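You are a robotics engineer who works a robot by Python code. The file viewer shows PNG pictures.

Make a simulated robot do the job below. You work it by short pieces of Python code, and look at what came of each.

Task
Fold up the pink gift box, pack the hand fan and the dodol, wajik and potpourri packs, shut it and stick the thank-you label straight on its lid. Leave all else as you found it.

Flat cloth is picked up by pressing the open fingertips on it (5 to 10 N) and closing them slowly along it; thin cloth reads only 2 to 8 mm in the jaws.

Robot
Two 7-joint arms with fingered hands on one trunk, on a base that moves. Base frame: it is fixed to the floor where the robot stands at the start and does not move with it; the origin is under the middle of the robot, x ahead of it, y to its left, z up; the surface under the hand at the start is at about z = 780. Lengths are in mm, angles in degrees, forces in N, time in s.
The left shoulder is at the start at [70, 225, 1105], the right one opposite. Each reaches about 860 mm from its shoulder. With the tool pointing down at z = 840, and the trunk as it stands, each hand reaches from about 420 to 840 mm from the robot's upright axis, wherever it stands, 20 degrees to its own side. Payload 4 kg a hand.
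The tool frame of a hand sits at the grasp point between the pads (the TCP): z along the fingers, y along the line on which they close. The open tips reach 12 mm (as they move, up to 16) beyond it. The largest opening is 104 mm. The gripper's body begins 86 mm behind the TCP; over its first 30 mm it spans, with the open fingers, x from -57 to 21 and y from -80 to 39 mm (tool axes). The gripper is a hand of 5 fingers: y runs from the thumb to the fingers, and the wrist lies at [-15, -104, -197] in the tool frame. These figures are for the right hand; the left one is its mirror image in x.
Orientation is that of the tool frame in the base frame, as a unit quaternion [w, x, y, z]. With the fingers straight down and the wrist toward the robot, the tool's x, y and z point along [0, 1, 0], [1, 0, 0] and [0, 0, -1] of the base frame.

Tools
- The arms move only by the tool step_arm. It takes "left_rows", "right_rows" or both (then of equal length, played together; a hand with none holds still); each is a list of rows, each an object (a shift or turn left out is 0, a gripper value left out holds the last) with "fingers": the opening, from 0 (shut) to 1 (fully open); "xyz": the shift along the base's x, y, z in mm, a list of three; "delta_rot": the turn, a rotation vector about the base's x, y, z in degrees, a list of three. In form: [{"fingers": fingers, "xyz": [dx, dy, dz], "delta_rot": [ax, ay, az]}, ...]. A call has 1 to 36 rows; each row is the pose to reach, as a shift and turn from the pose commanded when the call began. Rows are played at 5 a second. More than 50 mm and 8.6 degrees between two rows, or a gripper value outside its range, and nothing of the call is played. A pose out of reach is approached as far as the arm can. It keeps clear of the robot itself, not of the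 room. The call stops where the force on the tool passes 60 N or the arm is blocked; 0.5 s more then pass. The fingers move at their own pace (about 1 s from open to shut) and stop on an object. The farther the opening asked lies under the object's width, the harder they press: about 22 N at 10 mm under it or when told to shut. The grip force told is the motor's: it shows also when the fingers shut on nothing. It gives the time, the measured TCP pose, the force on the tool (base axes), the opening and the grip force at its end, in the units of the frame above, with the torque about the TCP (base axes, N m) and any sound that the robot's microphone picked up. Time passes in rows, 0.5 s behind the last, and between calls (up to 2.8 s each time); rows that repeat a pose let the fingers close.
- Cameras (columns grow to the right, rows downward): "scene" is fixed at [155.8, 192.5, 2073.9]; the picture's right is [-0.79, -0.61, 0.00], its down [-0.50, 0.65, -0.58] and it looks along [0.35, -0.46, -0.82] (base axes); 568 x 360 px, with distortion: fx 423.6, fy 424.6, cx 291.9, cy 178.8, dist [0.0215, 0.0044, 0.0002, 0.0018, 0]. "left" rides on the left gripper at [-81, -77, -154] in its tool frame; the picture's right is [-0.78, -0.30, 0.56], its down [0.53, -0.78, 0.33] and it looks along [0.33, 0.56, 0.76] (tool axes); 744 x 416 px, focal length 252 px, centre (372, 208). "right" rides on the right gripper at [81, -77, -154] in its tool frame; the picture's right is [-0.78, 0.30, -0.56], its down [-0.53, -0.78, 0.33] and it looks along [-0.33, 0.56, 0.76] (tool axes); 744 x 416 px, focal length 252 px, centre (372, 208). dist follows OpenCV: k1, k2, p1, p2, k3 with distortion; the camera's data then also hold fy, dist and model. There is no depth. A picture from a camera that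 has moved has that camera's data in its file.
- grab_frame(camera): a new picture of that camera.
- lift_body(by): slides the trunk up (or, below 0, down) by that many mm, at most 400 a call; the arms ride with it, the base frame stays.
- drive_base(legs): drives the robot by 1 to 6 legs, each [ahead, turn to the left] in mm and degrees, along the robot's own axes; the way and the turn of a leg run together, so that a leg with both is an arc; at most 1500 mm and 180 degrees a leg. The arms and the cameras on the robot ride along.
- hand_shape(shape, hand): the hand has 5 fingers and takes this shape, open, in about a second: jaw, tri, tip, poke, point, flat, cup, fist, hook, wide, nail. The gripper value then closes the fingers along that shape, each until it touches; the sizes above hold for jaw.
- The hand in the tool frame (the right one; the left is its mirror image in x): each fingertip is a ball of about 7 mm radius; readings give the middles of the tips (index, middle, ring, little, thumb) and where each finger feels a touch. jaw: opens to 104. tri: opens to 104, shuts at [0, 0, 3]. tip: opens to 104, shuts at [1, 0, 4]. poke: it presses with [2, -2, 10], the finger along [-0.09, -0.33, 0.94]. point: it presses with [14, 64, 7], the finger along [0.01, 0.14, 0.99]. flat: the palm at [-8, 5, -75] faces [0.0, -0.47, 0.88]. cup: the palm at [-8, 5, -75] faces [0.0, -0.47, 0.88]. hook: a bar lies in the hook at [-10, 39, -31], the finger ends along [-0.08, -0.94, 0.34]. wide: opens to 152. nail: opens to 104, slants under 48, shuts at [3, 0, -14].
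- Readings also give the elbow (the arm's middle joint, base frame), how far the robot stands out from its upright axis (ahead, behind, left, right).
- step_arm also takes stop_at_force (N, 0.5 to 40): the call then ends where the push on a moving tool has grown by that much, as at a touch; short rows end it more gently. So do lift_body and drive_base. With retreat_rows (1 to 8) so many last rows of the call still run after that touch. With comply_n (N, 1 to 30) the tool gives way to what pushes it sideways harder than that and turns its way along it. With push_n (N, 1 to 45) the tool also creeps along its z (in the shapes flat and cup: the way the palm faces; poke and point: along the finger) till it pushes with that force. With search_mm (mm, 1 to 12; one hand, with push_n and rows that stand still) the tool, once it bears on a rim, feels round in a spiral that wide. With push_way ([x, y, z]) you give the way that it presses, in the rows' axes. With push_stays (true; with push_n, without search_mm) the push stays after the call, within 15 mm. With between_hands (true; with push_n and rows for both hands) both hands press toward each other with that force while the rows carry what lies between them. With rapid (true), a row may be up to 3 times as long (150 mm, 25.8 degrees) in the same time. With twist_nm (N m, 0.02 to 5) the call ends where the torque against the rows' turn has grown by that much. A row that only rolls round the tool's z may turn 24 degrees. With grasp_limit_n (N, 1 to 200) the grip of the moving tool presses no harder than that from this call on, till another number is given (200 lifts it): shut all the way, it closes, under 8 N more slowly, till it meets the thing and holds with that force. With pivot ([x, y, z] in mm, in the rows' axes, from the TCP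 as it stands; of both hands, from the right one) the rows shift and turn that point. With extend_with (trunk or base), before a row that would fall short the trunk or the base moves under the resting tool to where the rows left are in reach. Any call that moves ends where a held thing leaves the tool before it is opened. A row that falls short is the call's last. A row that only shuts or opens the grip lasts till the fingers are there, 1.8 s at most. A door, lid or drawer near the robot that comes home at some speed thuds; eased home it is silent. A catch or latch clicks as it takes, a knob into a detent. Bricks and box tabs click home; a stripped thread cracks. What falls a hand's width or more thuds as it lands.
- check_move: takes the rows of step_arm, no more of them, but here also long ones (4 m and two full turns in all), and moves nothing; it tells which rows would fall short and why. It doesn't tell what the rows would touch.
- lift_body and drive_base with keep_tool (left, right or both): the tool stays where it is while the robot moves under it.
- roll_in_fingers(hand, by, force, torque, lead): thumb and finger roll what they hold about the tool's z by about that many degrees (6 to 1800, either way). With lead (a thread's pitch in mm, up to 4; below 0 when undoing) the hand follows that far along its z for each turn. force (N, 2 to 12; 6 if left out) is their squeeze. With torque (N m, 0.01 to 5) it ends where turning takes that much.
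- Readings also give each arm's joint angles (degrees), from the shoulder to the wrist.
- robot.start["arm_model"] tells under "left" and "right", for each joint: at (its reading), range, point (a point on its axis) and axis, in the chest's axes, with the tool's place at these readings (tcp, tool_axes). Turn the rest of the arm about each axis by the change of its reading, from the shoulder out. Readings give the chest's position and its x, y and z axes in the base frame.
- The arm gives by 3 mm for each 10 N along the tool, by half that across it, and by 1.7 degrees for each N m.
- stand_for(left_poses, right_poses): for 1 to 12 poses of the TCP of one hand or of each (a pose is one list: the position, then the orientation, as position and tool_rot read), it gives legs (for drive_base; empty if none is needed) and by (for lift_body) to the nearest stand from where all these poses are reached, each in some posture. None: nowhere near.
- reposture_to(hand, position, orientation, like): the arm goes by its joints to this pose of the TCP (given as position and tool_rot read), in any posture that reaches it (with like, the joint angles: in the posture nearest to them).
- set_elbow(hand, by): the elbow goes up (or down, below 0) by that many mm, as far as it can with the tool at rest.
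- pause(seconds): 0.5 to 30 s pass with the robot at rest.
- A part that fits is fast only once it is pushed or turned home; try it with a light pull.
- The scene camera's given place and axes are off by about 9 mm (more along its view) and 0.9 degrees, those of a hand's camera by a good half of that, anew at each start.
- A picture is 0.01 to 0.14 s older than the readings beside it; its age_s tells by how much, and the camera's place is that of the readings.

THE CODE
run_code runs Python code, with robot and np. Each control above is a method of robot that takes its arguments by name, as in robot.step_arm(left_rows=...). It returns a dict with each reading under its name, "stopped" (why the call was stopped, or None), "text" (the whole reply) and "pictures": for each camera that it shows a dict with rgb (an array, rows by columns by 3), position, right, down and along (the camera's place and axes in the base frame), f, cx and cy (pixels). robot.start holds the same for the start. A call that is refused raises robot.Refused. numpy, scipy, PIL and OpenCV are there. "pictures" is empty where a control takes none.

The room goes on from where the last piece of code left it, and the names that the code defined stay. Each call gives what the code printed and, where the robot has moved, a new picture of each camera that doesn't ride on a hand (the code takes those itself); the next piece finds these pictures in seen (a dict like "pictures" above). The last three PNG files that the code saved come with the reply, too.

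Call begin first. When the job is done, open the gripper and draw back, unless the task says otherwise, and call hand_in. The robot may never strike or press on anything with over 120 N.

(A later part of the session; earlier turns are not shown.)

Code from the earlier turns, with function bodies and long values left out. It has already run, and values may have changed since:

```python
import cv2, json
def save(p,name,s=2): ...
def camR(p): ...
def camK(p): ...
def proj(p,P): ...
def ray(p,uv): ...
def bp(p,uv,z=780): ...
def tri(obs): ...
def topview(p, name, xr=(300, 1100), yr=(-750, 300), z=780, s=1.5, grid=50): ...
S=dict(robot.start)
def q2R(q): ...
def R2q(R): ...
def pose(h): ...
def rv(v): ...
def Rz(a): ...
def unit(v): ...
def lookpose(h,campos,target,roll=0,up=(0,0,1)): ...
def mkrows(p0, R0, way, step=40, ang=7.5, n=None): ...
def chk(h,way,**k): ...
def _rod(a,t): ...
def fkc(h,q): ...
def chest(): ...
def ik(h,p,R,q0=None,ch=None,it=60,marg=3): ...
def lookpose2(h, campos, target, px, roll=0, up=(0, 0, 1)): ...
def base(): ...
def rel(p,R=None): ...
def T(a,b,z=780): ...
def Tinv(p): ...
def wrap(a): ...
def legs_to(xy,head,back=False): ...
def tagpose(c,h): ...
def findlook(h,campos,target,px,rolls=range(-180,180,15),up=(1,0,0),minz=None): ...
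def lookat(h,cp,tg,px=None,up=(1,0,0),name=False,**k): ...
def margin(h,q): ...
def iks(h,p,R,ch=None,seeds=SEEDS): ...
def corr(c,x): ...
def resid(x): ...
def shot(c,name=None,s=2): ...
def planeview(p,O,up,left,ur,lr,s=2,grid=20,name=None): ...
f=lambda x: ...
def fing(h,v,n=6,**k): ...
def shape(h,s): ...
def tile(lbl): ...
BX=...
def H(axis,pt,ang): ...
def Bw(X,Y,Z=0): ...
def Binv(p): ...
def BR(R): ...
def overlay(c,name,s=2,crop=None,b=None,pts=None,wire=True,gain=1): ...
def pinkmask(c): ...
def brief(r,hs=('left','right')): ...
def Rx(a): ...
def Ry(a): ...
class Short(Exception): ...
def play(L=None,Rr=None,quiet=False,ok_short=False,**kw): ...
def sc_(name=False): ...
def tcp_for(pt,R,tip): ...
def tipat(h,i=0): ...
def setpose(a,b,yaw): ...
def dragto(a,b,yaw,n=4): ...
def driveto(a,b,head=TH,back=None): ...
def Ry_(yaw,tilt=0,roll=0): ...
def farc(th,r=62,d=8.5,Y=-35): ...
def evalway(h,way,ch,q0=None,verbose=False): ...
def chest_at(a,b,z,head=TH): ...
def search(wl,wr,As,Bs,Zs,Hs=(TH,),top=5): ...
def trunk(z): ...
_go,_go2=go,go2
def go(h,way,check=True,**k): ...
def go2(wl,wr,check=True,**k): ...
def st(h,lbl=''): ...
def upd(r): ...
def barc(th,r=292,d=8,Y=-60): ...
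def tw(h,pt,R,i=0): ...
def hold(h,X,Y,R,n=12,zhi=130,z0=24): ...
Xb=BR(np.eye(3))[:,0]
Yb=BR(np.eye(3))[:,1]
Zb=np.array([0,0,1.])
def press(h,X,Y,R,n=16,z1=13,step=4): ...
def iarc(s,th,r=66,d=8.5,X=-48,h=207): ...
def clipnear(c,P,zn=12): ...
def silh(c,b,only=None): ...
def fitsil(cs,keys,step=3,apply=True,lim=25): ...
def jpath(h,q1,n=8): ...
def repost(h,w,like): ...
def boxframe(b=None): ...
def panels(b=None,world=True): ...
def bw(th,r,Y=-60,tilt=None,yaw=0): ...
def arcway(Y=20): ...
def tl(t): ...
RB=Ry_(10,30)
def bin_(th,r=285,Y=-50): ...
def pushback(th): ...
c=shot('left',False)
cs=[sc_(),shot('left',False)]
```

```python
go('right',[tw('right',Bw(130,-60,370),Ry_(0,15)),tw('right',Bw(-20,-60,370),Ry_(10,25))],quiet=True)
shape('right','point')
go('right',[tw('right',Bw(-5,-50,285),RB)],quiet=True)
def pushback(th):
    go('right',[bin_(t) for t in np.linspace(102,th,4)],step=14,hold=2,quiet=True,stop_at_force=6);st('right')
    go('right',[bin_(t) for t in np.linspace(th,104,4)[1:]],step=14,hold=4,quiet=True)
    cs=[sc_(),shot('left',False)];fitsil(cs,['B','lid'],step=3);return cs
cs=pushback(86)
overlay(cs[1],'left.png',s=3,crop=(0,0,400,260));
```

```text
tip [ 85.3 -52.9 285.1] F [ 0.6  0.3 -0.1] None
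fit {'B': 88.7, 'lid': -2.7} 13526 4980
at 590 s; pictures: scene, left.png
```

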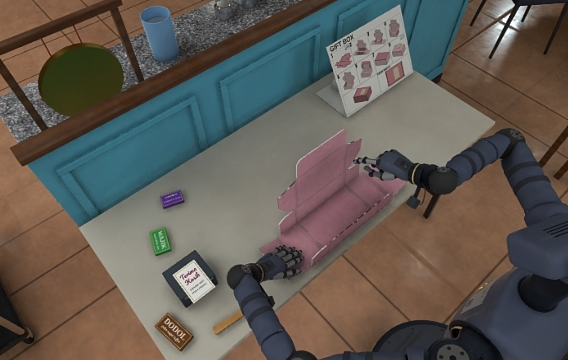

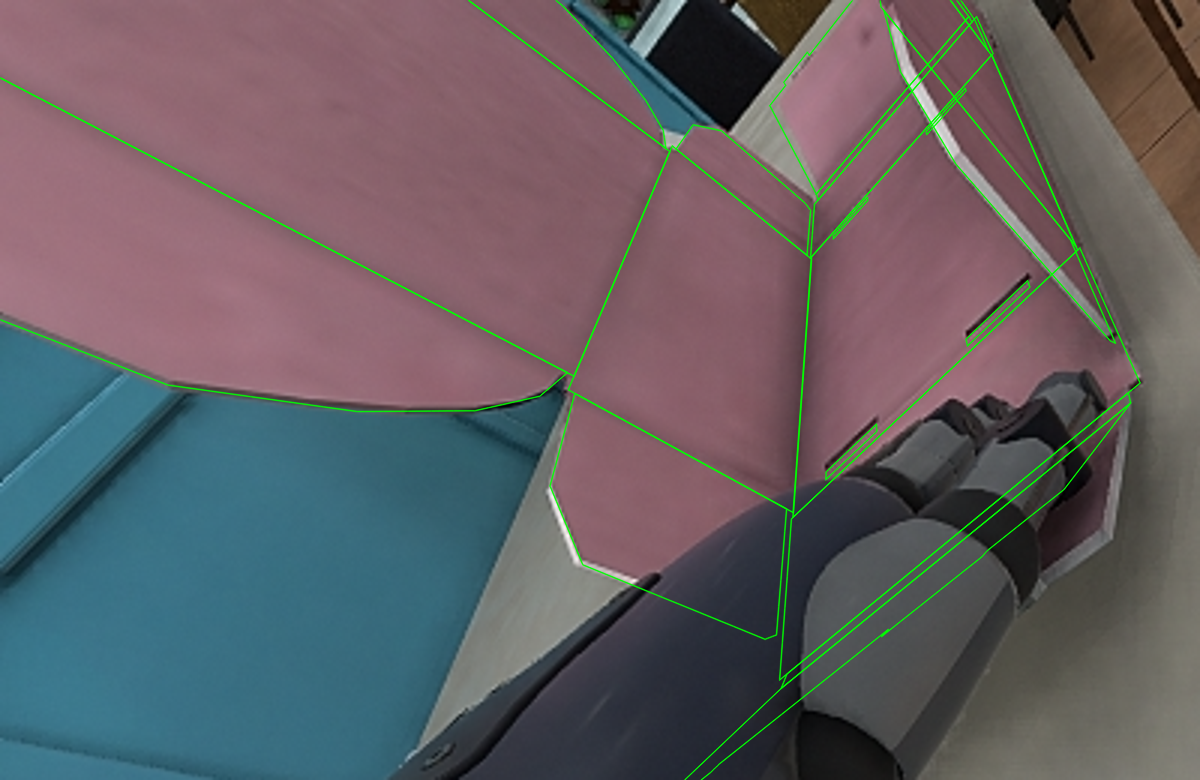

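```python
MCP=np.array([[10,31,-80],[-9,33,-83],[-27,31,-81],[-43,24,-78.]]);FL=np.array([[45,25,19],[50,28,19],[46,26,19],[37,20,17.]])
def chain(m,t,L,sgn=1,k=0.75):
    d=np.linalg.norm((t-m)[1:]);best=None
    for a in np.radians(np.linspace(0,125,126)):
        ang=np.array([0,a,a*(1+k)]);v=np.c_[L*np.cos(ang),L*np.sin(ang)].cumsum(0)
        if best is None or abs(np.linalg.norm(v[-1])-d)<best[0]: best=(abs(np.linalg.norm(v[-1])-d),v)
    v=best[1];z=(v[:,0]+1j*v[:,1]*sgn);w=(t[1]-m[1])+1j*(t[2]-m[2]);z=z*w/z[-1]
    fr=np.cumsum(L)/L.sum()
    return np.vstack([m,np.c_[m[0]+(t[0]-m[0])*fr,m[1]+z.real,m[2]+z.imag]])
def handmodel(h,tips=None):
    T_=np.array(tips if tips is not None else S[h+'_fingertips'],float).copy()
    if h=='left' and tips is None: T_[:,0]*=-1
    sp=[]
    def cap(a,b,r0,r1,n,lbl):
        for f in np.linspace(0,1,n): sp.append((*(np.array(a)*(1-f)+np.array(b)*f),r0*(1-f)+r1*f,lbl))
    for i,nm in enumerate(['idx','mid','ring','lit']):
        c=chain(MCP[i],T_[i],FL[i]);cap(c[0],c[1],11,9,5,nm);cap(c[1],c[2],9,8.5,3,nm);cap(c[2],c[3],8.5,7,3,nm+'T')
        cap(MCP[i],[MCP[i][0]*.6-6,-40,-120],12,17,6,'palm')
    tb=np.array([12,-22,-95.]);c=chain(tb,T_[4],np.array([48,33,22.]),sgn=-1 if T_[4][1]<15 else 1,k=1)
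    if T_[4][1]>=15: c[1:3,0]+=12
    cap(c[0],c[1],16,13,5,'thb');cap(c[1],c[2],11,9.5,4,'thb');cap(c[2],c[3],9.5,7.5,3,'thbT')
    cap([-15,-58,-138],[-15,-104,-197],36,48,4,'wrist');cap([86,-86,-166],[86,-86,-166],24,24,1,'cam');cap([20,-75,-165],[80,-84,-165],9,9,4,'cam')
    A=np.array([s[:4] for s in sp],float)
    if h=='left': A[:,0]*=-1
    return A,[s[4] for s in sp]
def clearance(h,w,b=None,skip=(),hm=None,thr=6,other=None):
    A,lb=hm or handmodel(h);C=w[0]+A[:,:3]@w[1].T;res={}
    for n,(P,M) in panels(b).items():
        if n.startswith('slot'): continue
        Mi=np.linalg.inv(M);Q=C@Mi[:3,:3].T+Mi[:3,3];poly=(P@Mi[:3,:3].T+Mi[:3,3])[:,:2].astype(np.float32)
        for i in np.where(np.abs(Q[:,2])<A[:,3]+thr+2)[0]:
            d2=max(0,-cv2.pointPolygonTest(poly,(float(Q[i,0]),float(Q[i,1])),True));d=np.hypot(d2,Q[i,2])-A[i,3]-1.5
            if d<thr and (lb[i],n) not in skip: res[(lb[i],n)]=min(res.get((lb[i],n),99),d)
    d=C[:,2]-A[:,3]-780
    for i in np.where((d<thr)&(Tinv(C)[:,0]>-A[:,3]))[0]: res[(lb[i],'table')]=min(res.get((lb[i],'table'),99),d[i])
    if other is not None:
        oh,ow,ohm=other;B_,lb2=ohm or handmodel(oh);C2=ow[0]+B_[:,:3]@ow[1].T
        D=np.linalg.norm(C[:,None]-C2[None],axis=2)-A[:,3:4]-B_[None,:,3];i,j=np.unravel_index(D.argmin(),D.shape)
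        if D[i,j]<thr+15: res[(lb[i],'O:'+lb2[j])]=D[i,j]
    return ' '.join('%s/%s:%.0f'%(k[0],k[1],v) for k,v in sorted(res.items(),key=lambda x:x[1]))
JAW1=[[6,59,3],[-11,59,4],[-28,60,0],[-43,57,-19],[0,-60,2]];JAW0=[[4.4,2.6,3.8],[-10.2,2,2.4],[-26.5,4.3,0],[-43,7,-12],[-2,-3,2]]
POINT=[[13.8,62,0.5],[-9.6,-6.8,-56],[-25,-10,-59],[-37,-10.5,-62],[18,33,-27]]
def twp(h,pt,R,tip):
    t=np.array(tip,float)*([-1,1,1] if h=='left' else 1);return (tcp_for(pt,R,t),R)
def earpt(s,t,phi,r=52,d=8.5,z=35):
    a=np.radians(phi);return Bw(t*(77-r*np.sin(a)+d*np.cos(a)),s*(118+r*np.cos(a)+d*np.sin(a)),z)
def earR(s,t,phi,tilt=25):
    yaw=np.interp(phi,[0,130],[45,85]) if t<0 else np.interp(phi,[0,50,130],[97,85,58])
    return Ry_(-s*yaw,tilt)
def earw(h,t,phi,**k):
    s=1 if h=='left' else -1;return twp(h,earpt(s,t,phi,**k),earR(s,t,phi),POINT[0])
hmP=handmodel('right',POINT);hmJl=handmodel('left',JAW1);RH=Ry_(-90,1.3)
print('hold',clearance('left',(Bw(-15,35,13),RH),hm=hmJl))
for t,k in((-1,'eFR'),(1,'eBR')):
    for phi in(0,20,45,70,95,115,135):
        b=dict(BX);b[k]=phi;print(k,phi,clearance('right',earw('right',t,phi),b,hm=hmP,other=('left',(Bw(-15,35,13),RH),hmJl)))
for t in(-1,1):
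    print(t);search([(Bw(-15,35,13),RH)],[earw('right',t,p_) for p_ in(0,45,90,135)],(-300,-360,-420,-490),(-398,),(1000,1090,1180),top=4)
```

```text
hold thbT/base:-1 midT/base:0 idxT/base:1 thbT/table:2 midT/table:3 idxT/table:4 ringT/base:4
eFR 0 idxT/eFR:-1 idx/eFR:3
eFR 20 idxT/eFR:-1 lit/iR:2 litT/iR:2 idx/eFR:4
eFR 45 idxT/eFR:-0 lit/iR:5 litT/iR:5 idx/eFR:5 ring/iR:5 ringT/iR:5
eFR 70 idxT/eFR:-0 idx/eFR:6
eFR 95 idxT/eFR:0
eFR 115 idxT/eFR:0 idx/eFR:6
eFR 135 idxT/eFR:0 idx/eFR:5
eBR 0 idx/eBR:-1 idxT/eBR:-1
eBR 20 idxT/eBR:-1 idx/eBR:1
eBR 45 idxT/eBR:-1 idx/eBR:3
eBR 70 idxT/eBR:-0 idx/eBR:5
eBR 95 idxT/eBR:0
eBR 115 idxT/eBR:0
eBR 135 idxT/eBR:1
-1
[27.0, -420.0, -398.0, 1180.0, -11.2, 54.0, 27.0, 1058.0, 1079.0]
[20.1, -490.0, -398.0, 1000.0, -11.2, 44.0, 20.0, 949.0, 945.0]
[14.6, -490.0, -398.0, 1090.0, -11.2, 46.0, 15.0, 1002.0, 1016.0]
[10.3, -490.0, -398.0, 1180.0, -11.2, 37.0, 10.0, 1056.0, 1085.0]
1
[26.2, -360.0, -398.0, 1090.0, -11.2, 38.0, 26.0, 1001.0, 980.0]
[23.4, -360.0, -398.0, 1000.0, -11.2, 36.0, 23.0, 944.0, 923.0]
[22.0, -300.0, -398.0, 1180.0, -11.2, 33.0, 22.0, 1060.0, 1044.0]
[18.9, -300.0, -398.0, 1090.0, -11.2, 26.0, 19.0, 1000.0, 985.0]
at 590 s; pictures: none, as the robot has not moved
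```

```python
search([(Bw(-15,35,13),RH)],[earw('right',t,p_) for t in(-1,1) for p_ in(0,45,90,135)],(-380,-405),(-398,),(1140,1180),top=4)
go('right',[tw('right',Bw(-10,-330,220),Ry_(30,20))],quiet=True)
p,R=pose('left');go('left',[(p+Zb*25,R)],step=5,quiet=True);go('left',[(p+Zb*170+Yb*70-Xb*40,R)],quiet=True)
shape('left','jaw')
print(Binv(pose('left')[0]),Binv(pose('right')[0]))
r=upd(robot.drive_base(legs=[[90,0]]));print(r['stopped'],Tinv([*base()[:2],0]),base())
trunk(1170)
go('left',[(Bw(-30,300,170),RH),(Bw(-20,35,150),RH),(Bw(-15,35,28),RH)],quiet=True)
press('left',-15,35,RH,n=15)
cs=[sc_(),shot('left',False),shot('right',False)];fitsil(cs,['x','y','yaw','iL','F','B'],step=2);overlay(cs[1],'left.png',s=1.5);overlay(cs[2],'right.png',s=1.5);
```

```text
[5.2, -380.0, -398.0, 1140.0, -11.2, 47.0, 5.0, 1034.0, 963.0]
[-120.6, -405.0, -398.0, 1180.0, -11.2, 56.0, -121.0, 1059.0, 1005.0]
[-133.9, -405.0, -398.0, 1140.0, -11.2, 53.0, -134.0, 1033.0, 984.0]
[-134.2, -380.0, -398.0, 1180.0, -11.2, 50.0, -134.0, 1060.0, 967.0]
[-67.8 359.1 145.9] [ -54.  -369.3  196.8]
None [-407.3 -400.3    0. ] [ -18.2 -404.5  -10.2]
trunk 1170.9 None
t=605.0 stop=
 l B=[-15.   34.6  12.7] F(B)=[-2.   4.  15.5] w=95.4 g=0.1 touch=[None, [8.7, 62.9, 11.4], None, None, [-3.4, -65.8, 6.8]] q=[66, 32, -87, 87, 97, -49, -47]
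fit {'x': 487.0, 'y': -494.6, 'yaw': -11.4, 'iL': 15.4, 'F': 89.2, 'B': 87.5} 17501 13905
at 605 s; pictures: scene, left.png, right.png
```

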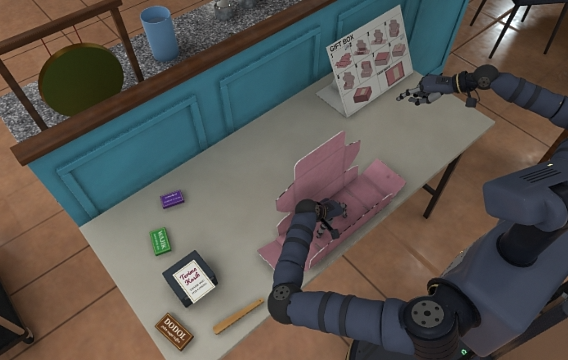

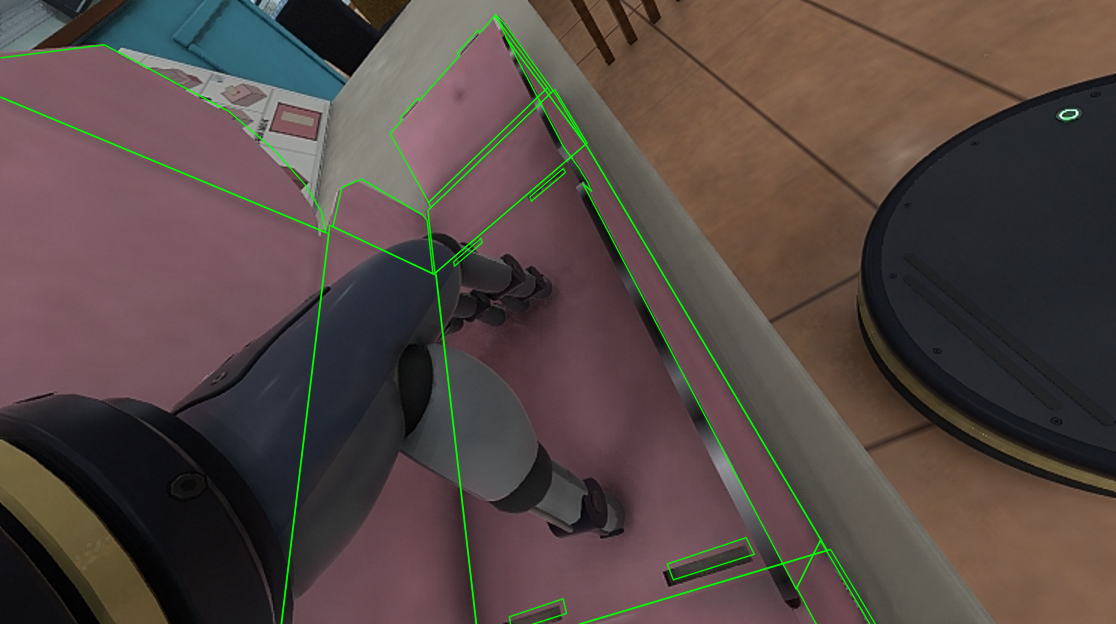

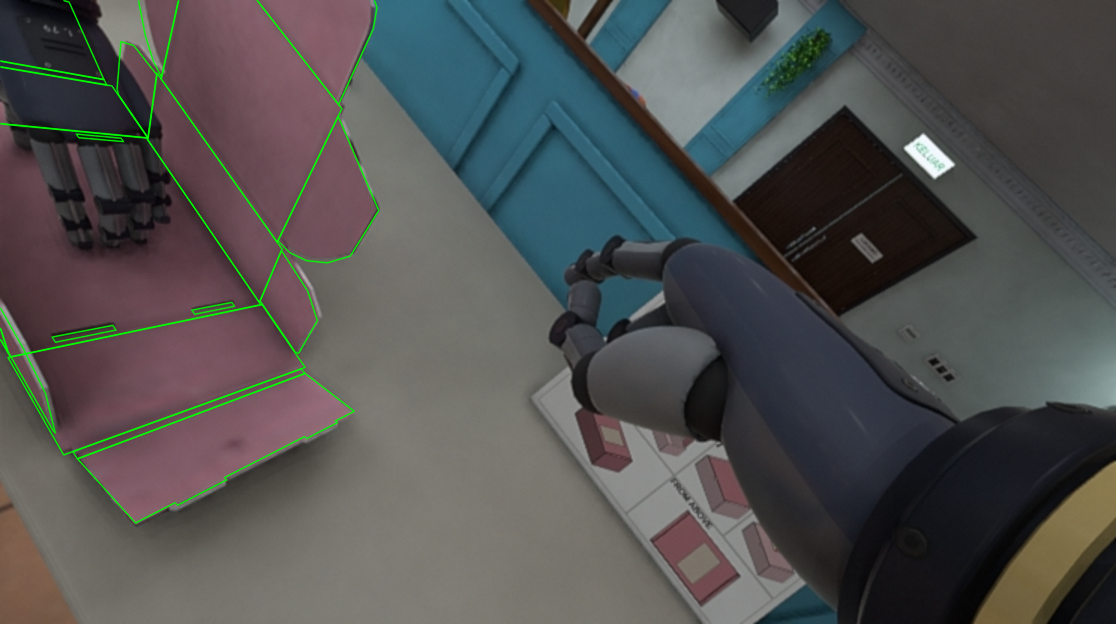

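```python
def earw(h,t,phi,**k):
    s=1 if h=='left' else -1;return tw(h,earpt(s,t,phi,**k),earR(s,t,phi))
go('right',[tw('right',Bw(-60,-230,150),earR(-1,-1,0)),tw('right',Bw(-100,-176,110),earR(-1,-1,0)),earw('right',-1,0,d=22,z=38)],step=25)
for ph in([0,15,30,45],[60,75,90],[105,118,128]):
    r=go('right',[earw('right',-1,p_,z=36) for p_ in ph],step=8,hold=2,quiet=True,stop_at_force=6);st('right',ph[-1])
    if r['stopped']: break
BX['eFR']=128;c=shot('left',False);overlay(c,'left.png',s=3,crop=(200,0,600,300))
go('right',[earw('right',-1,p_,z=38,d=10) for p_ in(110,90,70,55)],step=12,hold=2,quiet=True);st('right')
BX['eFR']=90;c=shot('left',False);overlay(c,'left2.png',s=3,crop=(200,0,600,300));
```

```text
t=610.7 stop=
 r B=[-125.8 -222.    12.3] F(B)=[ 0.3 -0.5 -0.1] w=96.0 g=0.1 touch=None q=[44, 81, -96, 124, 105, 13, -49]
45 tip [ -49.9 -159.2   33.5] F [-1.6 -0.7 -0.7] [[9.6, 70.4, 4.8], None, None, None, None]
90 tip [ -26.7 -129.6   35.4] F [ 0.  -1.   0.6] [[18.6, 68.1, 5.8], None, None, None, None]
128 tip [-29.7 -90.1  37.7] F [ 0.8 -0.9  0.4] [[18.4, 69.7, 5.3], None, None, None, None]
 tip [ -40.3 -156.1   38.8] F [0.7 0.5 0.4] None
at 622 s; pictures: scene, left.png, left2.png
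```

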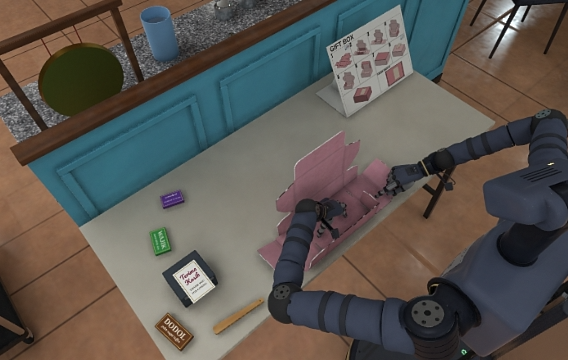

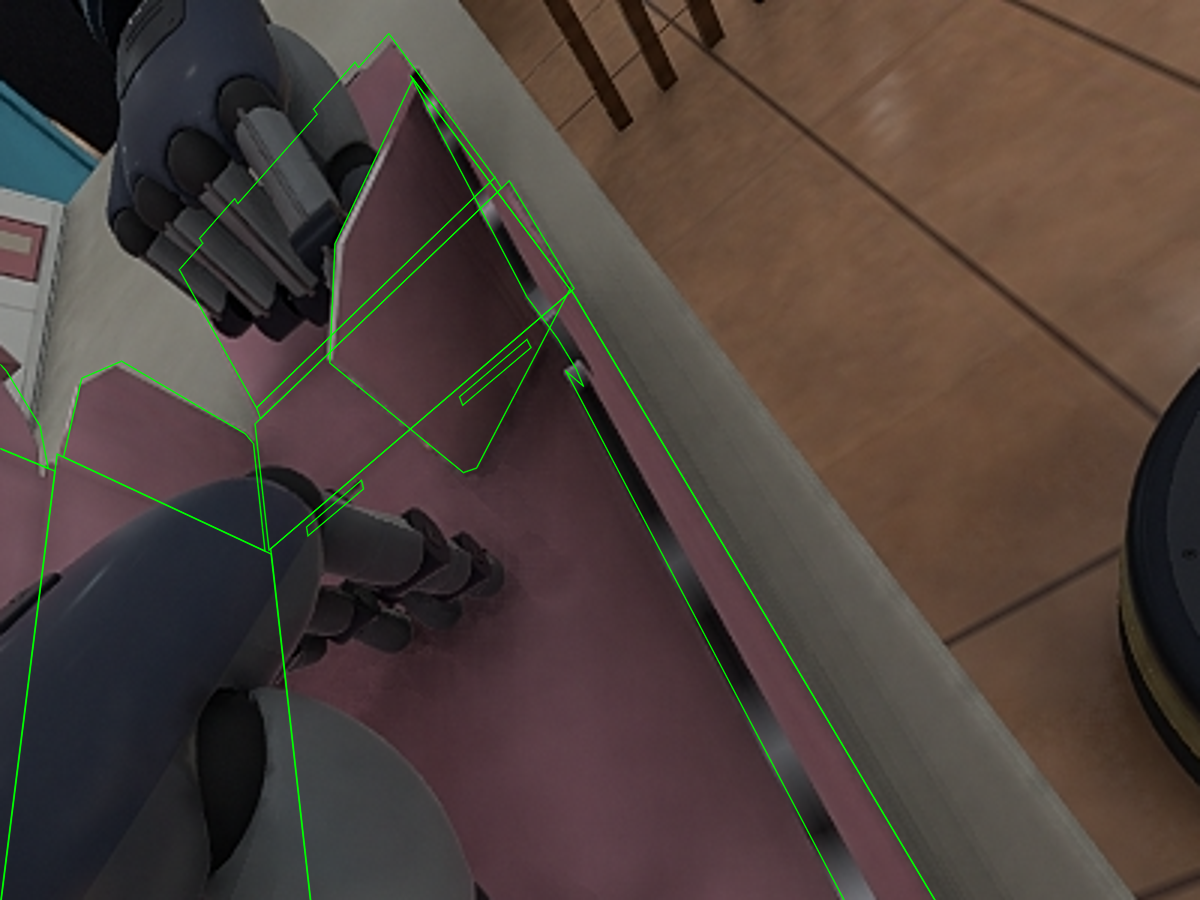

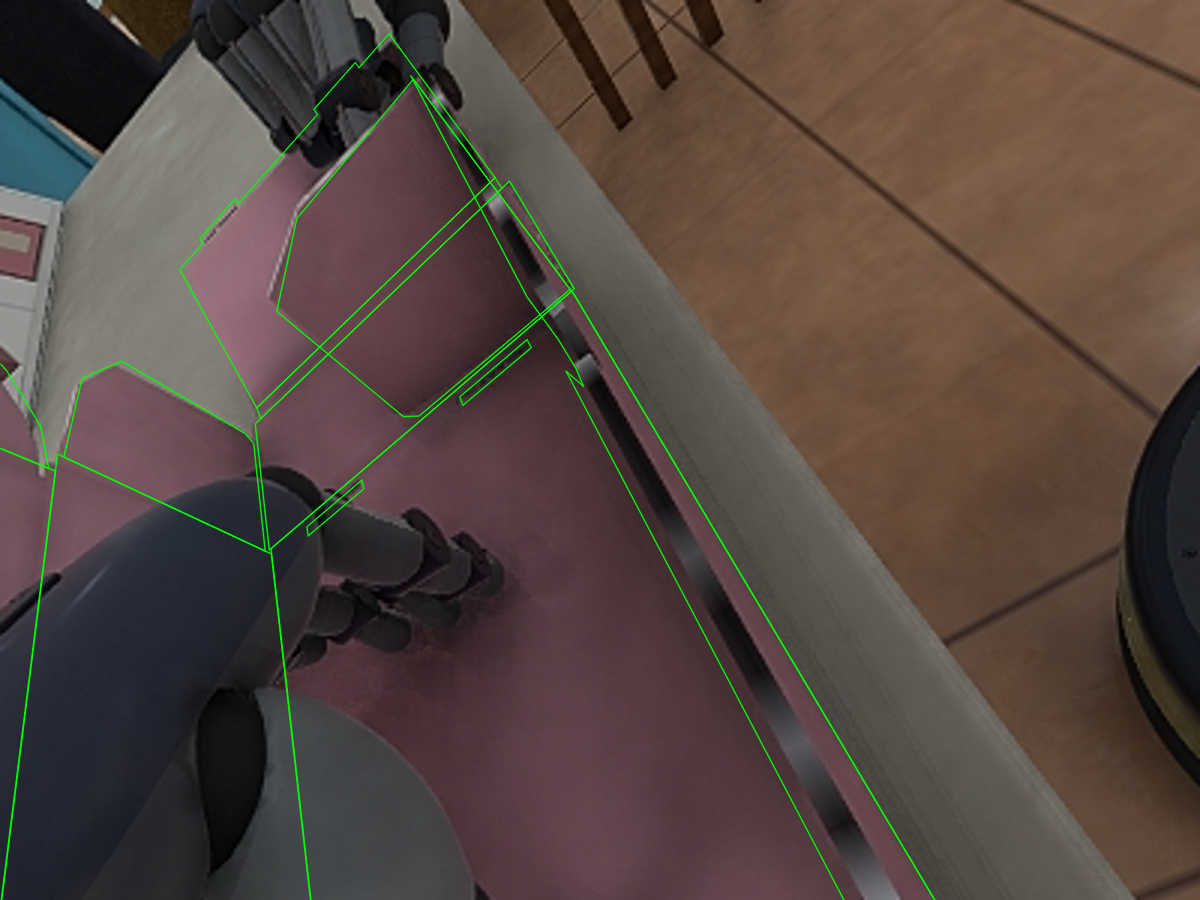

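```python
go('right',[earw('right',-1,p_,z=36) for p_ in(75,95,112,126,138)],step=10,hold=2,quiet=True,stop_at_force=6);st('right')
go('right',[earw('right',-1,p_,z=38,d=10) for p_ in(115,95,75,58)],step=12,hold=2,quiet=True);st('right')
BX['eFR']=94;BX['F']=87.5;c=shot('left',False);overlay(c,'left2.png',s=3,crop=(200,0,600,300))
print(S['right_joint angles'])
RE=earR(-1,1,0)
wayB=[tw('right',Bw(-30,-215,110),earR(-1,-1,55)),tw('right',Bw(50,-250,110),Ry_(80,25)),tw('right',Bw(105,-235,80),RE),earw('right',1,0,d=24,z=38)]+[earw('right',1,p_,z=36) for p_ in(0,45,90,138)]
print(chk('right',wayB)[:300]);print(evalway('right',wayB,chest(),S['right_joint angles'],True))
for w in wayB[:4]: print(clearance('right',w))
```

```text
tip [-34.7 -86.6  35.6] F [ 1.1 -1.2  0.5] [[17.7, 66.5, 5.9], None, None, None, None]
 tip [ -37.1 -152.9   38.2] F [0.3 0.4 0.2] None
[75.5, 68.1, -119.2, 103.9, 12.8, 18.1, 48.0]
right hand would fall short: row 3, 4, 5 (row 3: the arm is stretched; short by 27.0 mm and 6.0 degrees; another posture of the arm reaches the last pose; with extend_with the robot looks for a place from which the rows are in reach)
right fingertips at the last pose, as now bent (base frame): [[504
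[ 101.8   77.1 -136.6  105.2   -2.6   27.6   68.5] 0.0 [-344.4 -548.3  395.3]
[  91.5   53.4 -130.9   62.5    4.    64.6   63.5] 0.2 [-224.6 -483.2  384.5]
[  64.4   13.1 -126.4    5.    10.1  112.    62.1] 115.6 [-145.7 -321.2  267.8]
[  67.9   16.8 -127.4   10.8    9.7   98.5   59.8] 162.8 [-152.2 -266.4  230.5]
[  71.1   21.6 -128.6   13.9    9.1   89.9   57.8] 60.6 [-147.7 -294.9  248.3]
[  82.    40.2 -131.    57.3   10.3   60.9   56. ] 0.1 [-177.4 -427.8  342.5]
[  83.5   51.3 -127.9   84.3   15.4   32.5   52.9] 0.0 [-218.2 -474.9  355.2]
[  72.    54.6 -111.6   97.    24.4    8.4   44.6] 0.0 [-239.5 -485.6  321.3]
(np.float64(-162.8050638197388), np.float64(1010.5476726753288))
at 631 s; pictures: scene, left2.png
```

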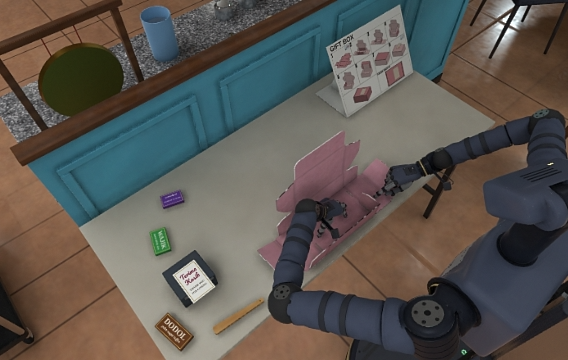

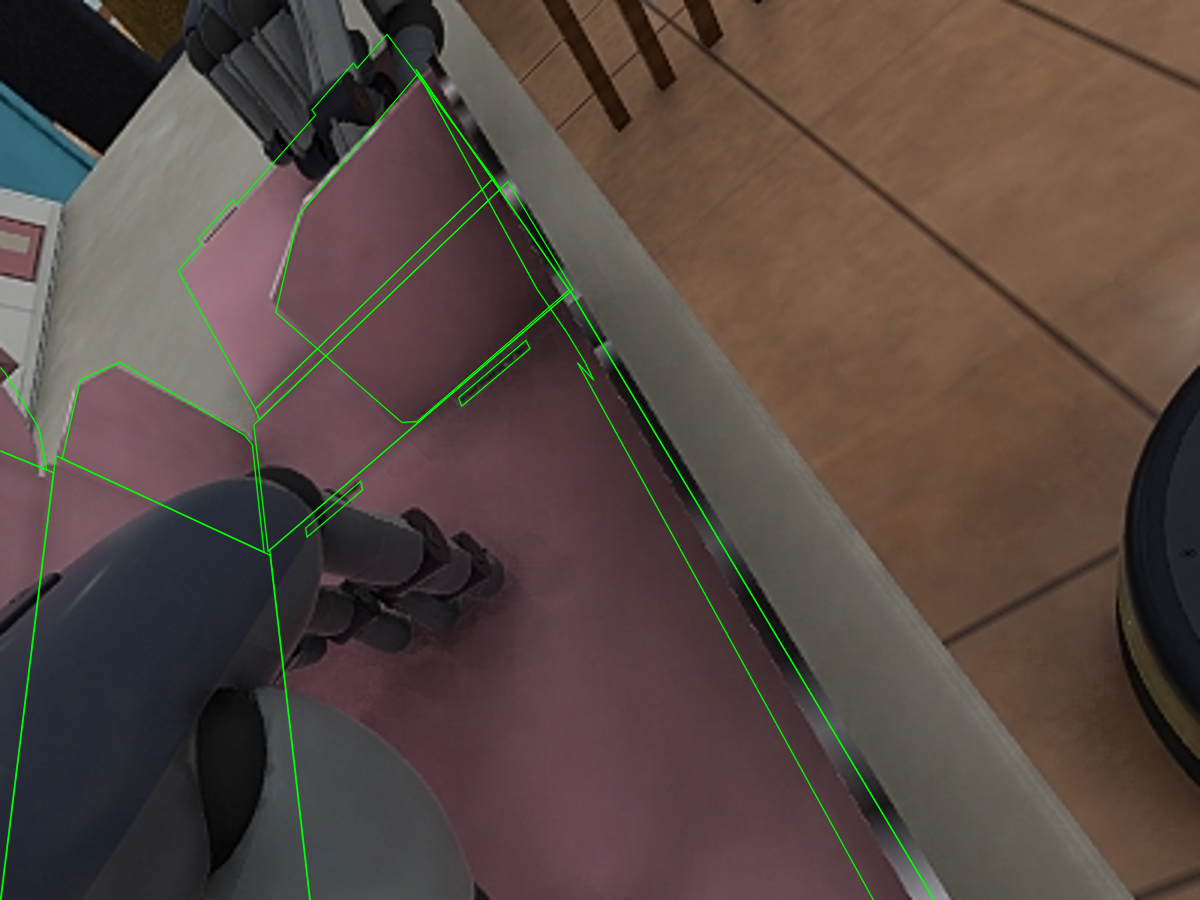

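```python
BX['F']=84.5
go('right',[tw('right',Bw(-30,-215,110),earR(-1,-1,55)),tw('right',Bw(20,-260,150),Ry_(70,25))],quiet=True);print(S['right_joint angles'])
wayB=[tw('right',Bw(50,-250,110),Ry_(80,25)),tw('right',Bw(105,-235,80),RE),earw('right',1,0,d=24,z=38)]+[earw('right',1,p_,z=36) for p_ in(0,45,90,138)]
for a in(-350,-320,-290):
    for z in(1020,1100):
        ch=chest_at(a,-400,z,-10.2)
        print(a,z,np.round(evalway('right',wayB,ch,S['right_joint angles'])),np.round(evalway('right',wayB,ch,None)),np.round(evalway('left',[pose('left')],ch,S['left_joint angles'])))
```

```text
[95.8, 70.7, -122.3, 84.5, -10.7, 50.6, 77.7]
-350 1020 [   8. 1031.] [ 20. 939.] [ 35. 975.]
-350 1100 [  21. 1067.] [ 20. 990.] [  38. 1018.]
-320 1020 [   3. 1041.] [ 15. 943.] [ 28. 976.]
-320 1100 [  20. 1072.] [ 11. 996.] [  31. 1020.]
-290 1020 [   3. 1034.] [  9. 951.] [ 22. 978.]
-290 1100 [  16. 1069.] [  10. 1007.] [  25. 1020.]
at 635 s; pictures: scene
```

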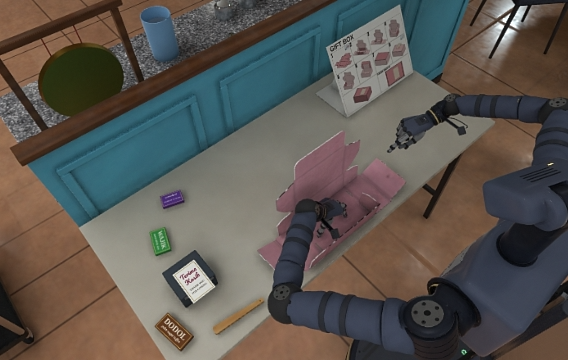

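```python
def shift(ahead=0,z=None,keep='both'):
    if ahead: r=upd(robot.drive_base(legs=[[float(ahead),0]],keep_tool=keep));print('drive',r['stopped'],Tinv([*base()[:2],0]))
    if z: r=upd(robot.lift_body(by=float(z-S['chest position'][2]),keep_tool=keep));print('trunk',r['stopped'],S['chest position'][2])
def repush(h,n=15):
    p,R=pose(h);_go(h,(p,R),hold=3,push_n=n,push_stays=True,push_way=[0,0,-1],quiet=True);st(h)
shift(62,1100);repush('left')
go('right',wayB[:3],step=25)
for ph in([0,15,30,45],[60,75,90],[105,118,128,137]):
    r=go('right',[earw('right',1,p_,z=np.interp(p_,[60,110],[38,28])) for p_ in ph],step=8,hold=2,quiet=True,stop_at_force=6);st('right',ph[-1])
    if r['stopped']: break
BX['eBR']=137;c=shot('left',False);overlay(c,'left.png',s=3,crop=(150,0,550,300))
go('right',[earw('right',1,p_,z=38,d=10) for p_ in(115,95,75,58)],step=12,hold=2,quiet=True);st('right')
BX['eBR']=93;c=shot('left',False);overlay(c,'left2.png',s=3,crop=(150,0,550,300));
```

```text
drive None [-343.9 -399.3    0. ]
trunk None 1099.6
 tip [-15.2 -30.   10.3] F [ 4.   0.1 15.3] [None, [8.0, 62.0, 10.6], None, None, [-3.8, -62.3, 8.3]]
t=644.2 stop=
 r B=[ 121.7 -223.9   12.7] F(B)=[-0.1  0.4  0.4] w=95.5 g=0.1 touch=None q=[84, 42, -116, 54, -9, 74, 67]
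t=647.4 stop=stopped in row 11 (right hand): the force on the tool changed by as much as was asked; the commanded pose now 
 r B=[  68.  -224.2   10.6] F(B)=[ 1.1 -0.7 -0.4] w=95.5 g=0.0 touch=[[20.0, 68.1, 5.3], None, None, None, None] q=[86, 57, -117, 80, -11, 56, 71]
45 tip [  55.9 -167.2   39.1] F [ 1.1 -0.7 -0.4] [[20.0, 68.1, 5.3], None, None, None, None]
 tip [  39.3 -155.6   37.2] F [-0.6  0.3  1.2] None
at 651 s; pictures: scene, left.png, left2.png
```

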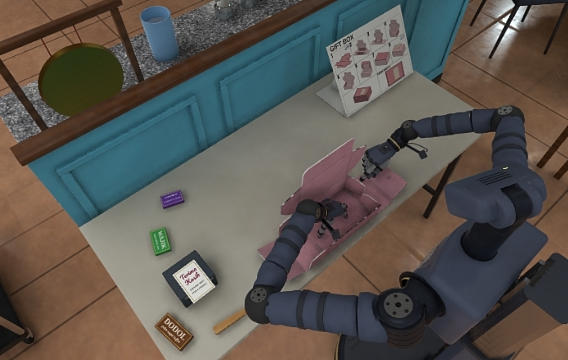

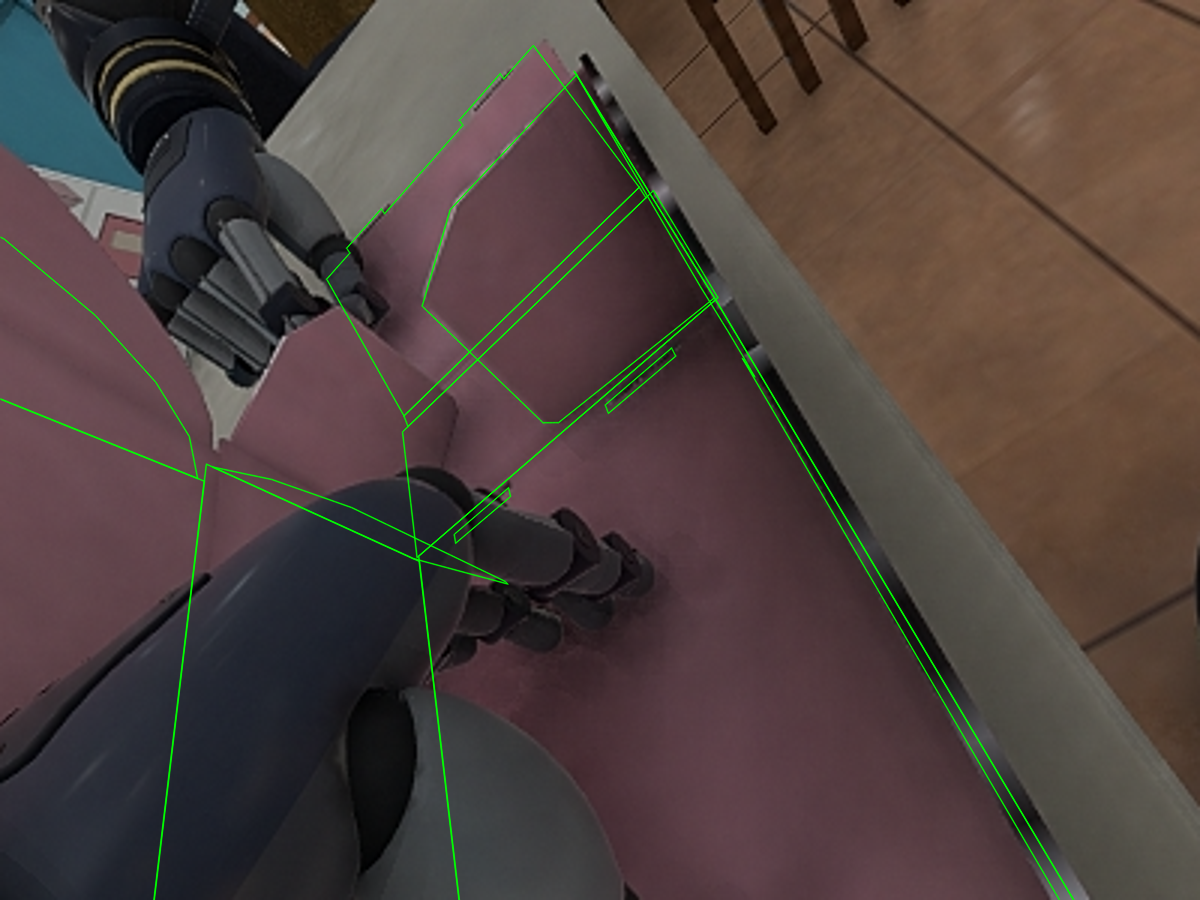

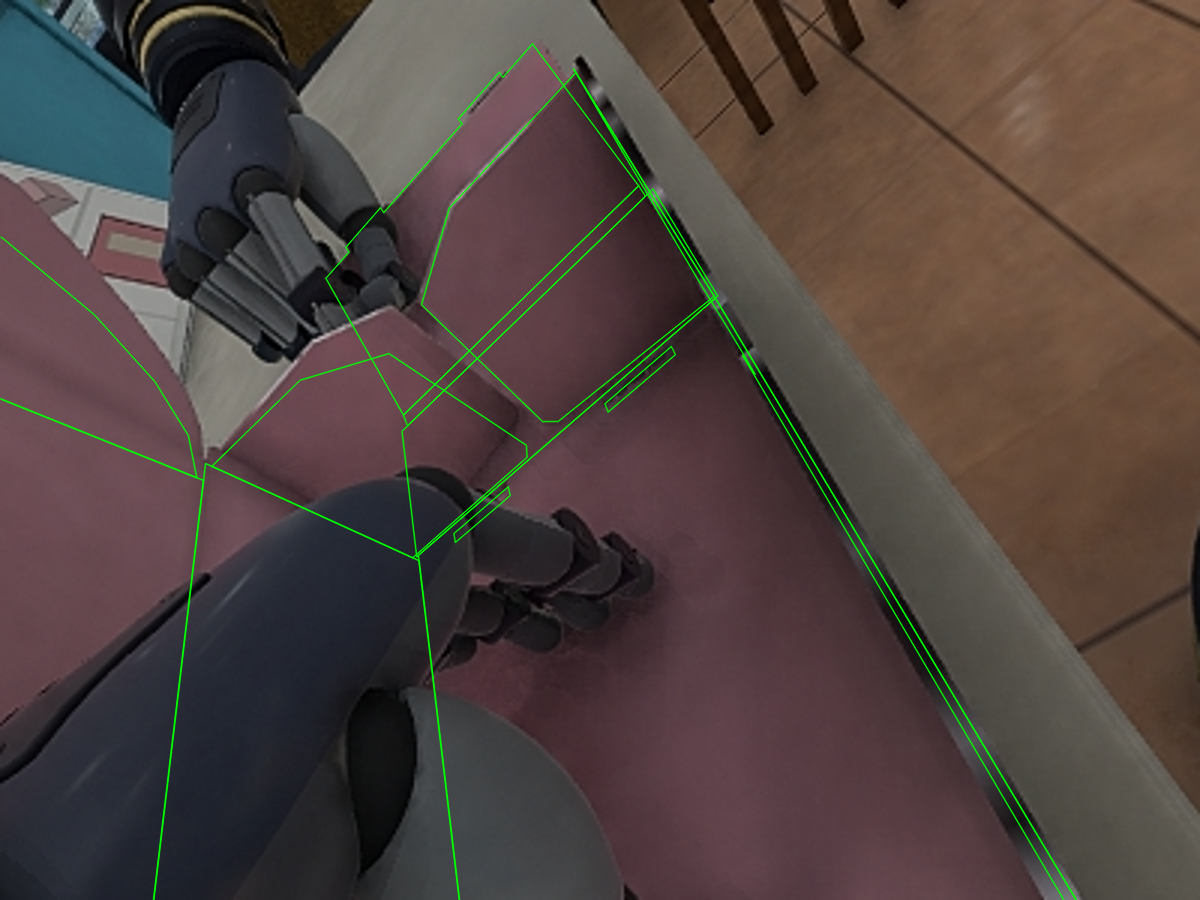

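```python
BX['eBR']=73;BX['B']=91;BX['lid']=2
cs=[sc_(),shot('left',False),shot('right',False)];fitsil(cs,['x','y','yaw','eBR','B','lid','F'],step=2)
def arc(h,ways,lim=7,**k):
    r=go(h,ways,stop_at_force=lim,quiet=True,**k);st(h)
    if r['stopped']: raise Short('stopped by force')
arc('right',[earw('right',1,p_,z=np.interp(p_,[60,110],[36,26])) for p_ in(66,80,95,110,122,131,137)],step=8,hold=2)
BX['eBR']=137;c=shot('left',False);overlay(c,'left.png',s=2.5,crop=(150,0,550,300))
go('right',[earw('right',1,p_,z=36,d=10) for p_ in(115,95,75,58)],step=12,hold=2,quiet=True);st('right')
BX['eBR']=93;c=shot('left',False);overlay(c,'left2.png',s=2.5,crop=(150,0,550,300));
```

```text
fit {'x': 486.1, 'y': -495.4, 'yaw': -11.8, 'eBR': 74.7, 'B': 91.4, 'lid': 3.5, 'F': 84.9} 13366 10009
 tip [ 33.8 -84.5  27.4] F [ 0.3 -1.4 -0.8] [[10.0, 68.6, 5.2], None, None, None, None]
 tip [  38.9 -153.1   34.8] F [ 0.2 -0.2 -0.4] None
at 662 s; pictures: scene, left.png, left2.png
```

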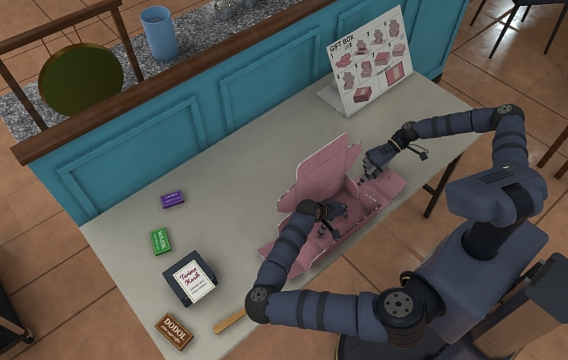

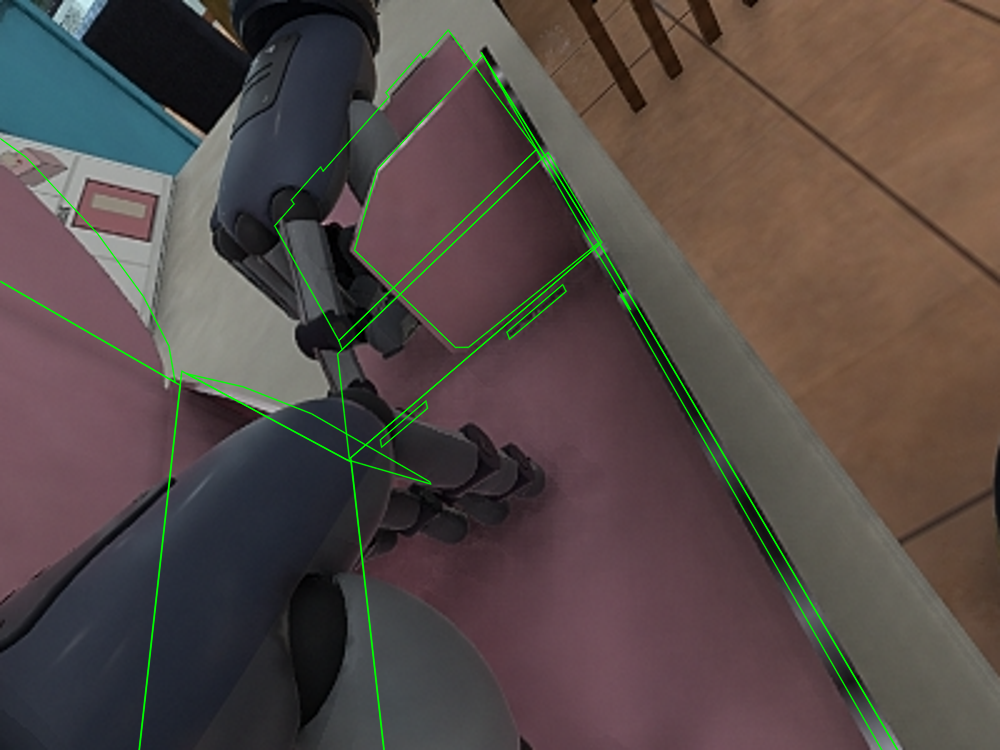

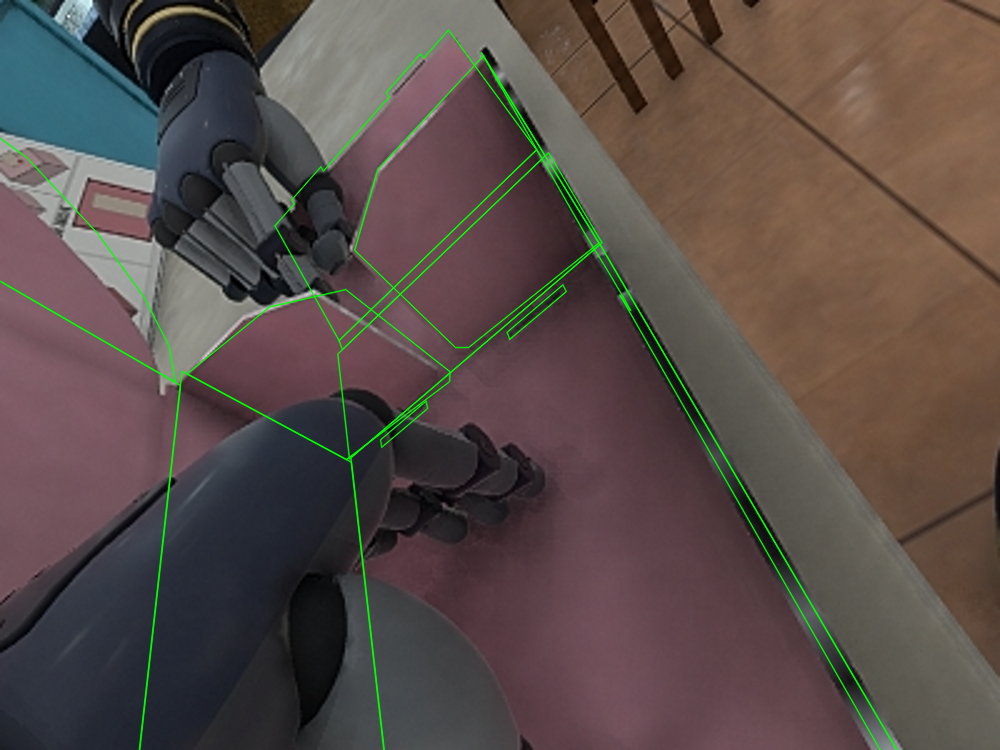

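```python
BX.update(eBR=99,B=87.5,lid=1,sR=13,iR=13)
def sidept(s,tho,rho,r=55,d=8.5):
    # point beside the inner wall's outer face; returns (Y,Z)
    a=np.radians(tho);p=np.array([121,1.5])+83*np.array([np.cos(a),np.sin(a)]);a2=np.radians(tho+rho/2);p=p+7*np.array([np.cos(a2),np.sin(a2)])
    a3=np.radians(tho+rho);p=p+r*np.array([np.cos(a3),np.sin(a3)])+d*np.array([np.sin(a3),-np.cos(a3)])
    return s*p[0],p[1]
def bside(s,tho,rho):
    k='L' if s>0 else 'R';b=dict(BX);b.update({'o'+k:tho,'s'+k:rho/2,'i'+k:rho/2});return b
def ph1(h,tho,rho,X=-15,r=55,d=8.5,tips=None):
    s=1 if h=='left' else -1;Y,Z=sidept(s,tho,rho,r,d);R=Ry_(-s*85,np.interp(tho+rho,[30,70,190],[26,32,10]))
    return twp(h,Bw(X,Y,Z),R,POINT[0]) if tips else tw(h,Bw(X,Y,Z),R)
def jawtips(w):
    f=np.clip(w/104,0,1);A=np.array([[6,7,4],[-11,7,4],[-27,8,0],[-42,10,-12],[0,-8,3.]]);return A+(np.array(JAW1)-A)*f
def ph2(h,rho,tho=90,X=-8,r=None,zT=None,sq=0):
    s=1 if h=='left' else -1
    r=r or np.interp(rho,[56,120,180],[56,52,56]);zT=zT or np.interp(rho,[56,120,180],[42,36,29])
    P=np.array(sidept(1,90,rho,r));Tp=np.array([129.5,zT]);v=P-Tp;w=np.linalg.norm(v)-15;tilt=np.degrees(np.arctan2(v[1],-v[0]))
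    M=(P+Tp)/2+np.array(sidept(1,tho,rho,r))-P;R=Ry_(-s*90,tilt)
    return (Bw(X,s*M[0],M[1])-R[:,2]*3.3,R,float(np.clip((w-sq)/104,0,1)))
HL=(Bw(-15,95,13),Ry_(-90,1.3))
for a in((0,28),(5,42),(30,45),(60,45),(90,45),(90,75),(90,100)):
    print(a,clearance('right',ph1('right',*a),bside(-1,*a),other=('left',HL,None)))
for tho,rho in((55,56),(75,56),(90,56),(90,75),(90,95),(90,115),(90,135),(90,155),(90,170),(90,180)):
    w=ph2('right',rho,tho);print(tho,rho,Binv(w[0]),round(w[2]*104),round(np.degrees(np.arccos(-w[1][2,2]))),clearance('right',w,bside(-1,tho,rho),hm=handmodel('right',jawtips(w[2]*104)),other=('left',HL,None)))
W1=[ph1('right',*a) for a in((0,20),(30,45),(60,45),(90,45),(90,100))];W2=[ph2('right',56,55)]+[ph2('right',r_) for r_ in(56,95,135,180)]
print(evalway('right',W1,chest(),S['right_joint angles']),evalway('right',W2,chest(),S['right_joint angles'],True))
```

```text
(0, 28) idx/iR:-8 idxT/iR:-8
(5, 42) idx/iR:-6 idxT/iR:-6
(30, 45) idxT/iR:-0 idx/iR:4
(60, 45) idxT/iR:-0
(90, 45) idxT/iR:0
(90, 75) idxT/iR:-0
(90, 100) idxT/iR:-0
55 56 [  -8.  -186.9   90. ] 87 58 midT/iR:-1 idxT/iR:0 ringT/iR:3
75 56 [  -8.  -140.1   94.5] 87 58 midT/iR:-1 idxT/iR:0 ringT/iR:3
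90 56 [  -8.  -105.6   87.2] 87 58 midT/iR:-1 idxT/iR:-0 thbT/oR:1 ringT/iR:3
90 75 [  -8.  -100.2   78.5] 81 49 midT/iR:-1 idxT/iR:-0 thbT/oR:1 ringT/iR:3
90 95 [ -8.  -97.7  68.3] 72 39 midT/iR:-1 idxT/iR:-0 thbT/oR:1 ringT/iR:3
90 115 [ -8.  -98.4  58. ] 60 30 midT/iR:-1 idxT/iR:-0 thbT/oR:0 ringT/iR:2
90 135 [  -8.  -101.4   48.1] 47 20 midT/iR:-1 idxT/iR:-1 thbT/oR:0 ringT/iR:2
90 155 [  -8.  -107.1   39.4] 32 10 midT/iR:-1 idxT/iR:-1 thbT/oR:0 ringT/iR:1 litT/iR:5
90 170 [  -8.  -113.    34.4] 19 3 midT/iR:-1 idxT/iR:-1 thbT/oR:0 ringT/iR:1 midT/eBR:3 litT/iR:4 ringT/eBR:4
90 180 [  -8.  -117.4   32. ] 9 1 ringT/eBR:-5 midT/eBR:-4 idxT/eFR:-1 litT/eBR:-1 midT/iR:-1 idxT/iR:-1 thbT/oR:-0 ringT/iR:1 litT/iR:2 midT/eFR:4
[  72.8   66.5 -107.5   91.4   13.3   68.2   51.4] 0.2 [-226.6 -523.3  274.8]
[  71.5   59.5 -106.1   97.3   16.4   55.9   47.9] 0.1 [-195.2 -502.1  260.9]
[  85.7   58.9 -115.4  104.4    1.3   39.4   63.7] 0.0 [-183.3 -500.3  302. ]
[ 102.6   51.9 -130.6  108.9  -14.4   28.4   83.8] 0.0 [-155.7 -476.7  359.1]
[ 116.3   37.9 -143.4  111.4  -36.6   23.5  114.8] 0.1 [-123.5 -418.7  429.1]
(np.float64(16.295167541147066), np.float64(1083.0811484346857)) (np.float64(3.6023081579203335), np.float64(1040.9289823398606))
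at 662 s; pictures: none, as the robot has not moved
```

```python
go('right',[tw('right',Bw(30,-175,60),earR(-1,1,58)),tw('right',Bw(10,-230,120),Ry_(85,26)),tw('right',Bw(-15,-325,70),Ry_(85,26))],step=25,quiet=True)
p,R=pose('left');go('left',(p+Zb*14,R),step=4,quiet=True);go('left',(Bw(-15,95,28),HL[1]),step=20,quiet=True)
press('left',-15,95,HL[1],n=18)
shift(-45);repush('left',18)
cs=[sc_(),shot('left',False),shot('right',False)];fitsil(cs,['x','y','yaw','iR','B','lid','F'],step=2)
overlay(cs[1],'left.png',s=2.5,crop=(150,0,600,300))
go('right',[tw('right',Bw(-15,-322,15),Ry_(85,26))],step=15,quiet=True)
```

```text
t=672.4 stop=
 l B=[-14.2  93.9  11.3] F(B)=[-0.7  3.2 18.2] w=98.7 g=0.1 touch=[None, [7.6, 61.3, 11.7], None, None, [-0.6, -61.4, 6.8]] q=[68, 48, -84, 109, 97, -53, -40]
drive None [-391.3 -400.1    0. ]
 tip [-19.7  35.    9.7] F [-1.2  4.1 17.5] [None, [8.2, 61.7, 10.8], None, None, [0.6, -60.6, 6.9]]
fit {'x': 485.4, 'y': -496.5, 'yaw': -11.8, 'iR': 15.3, 'B': 87.4, 'lid': 0.7, 'F': 85.0} 13439 13025
at 676 s; pictures: scene, left.png
```

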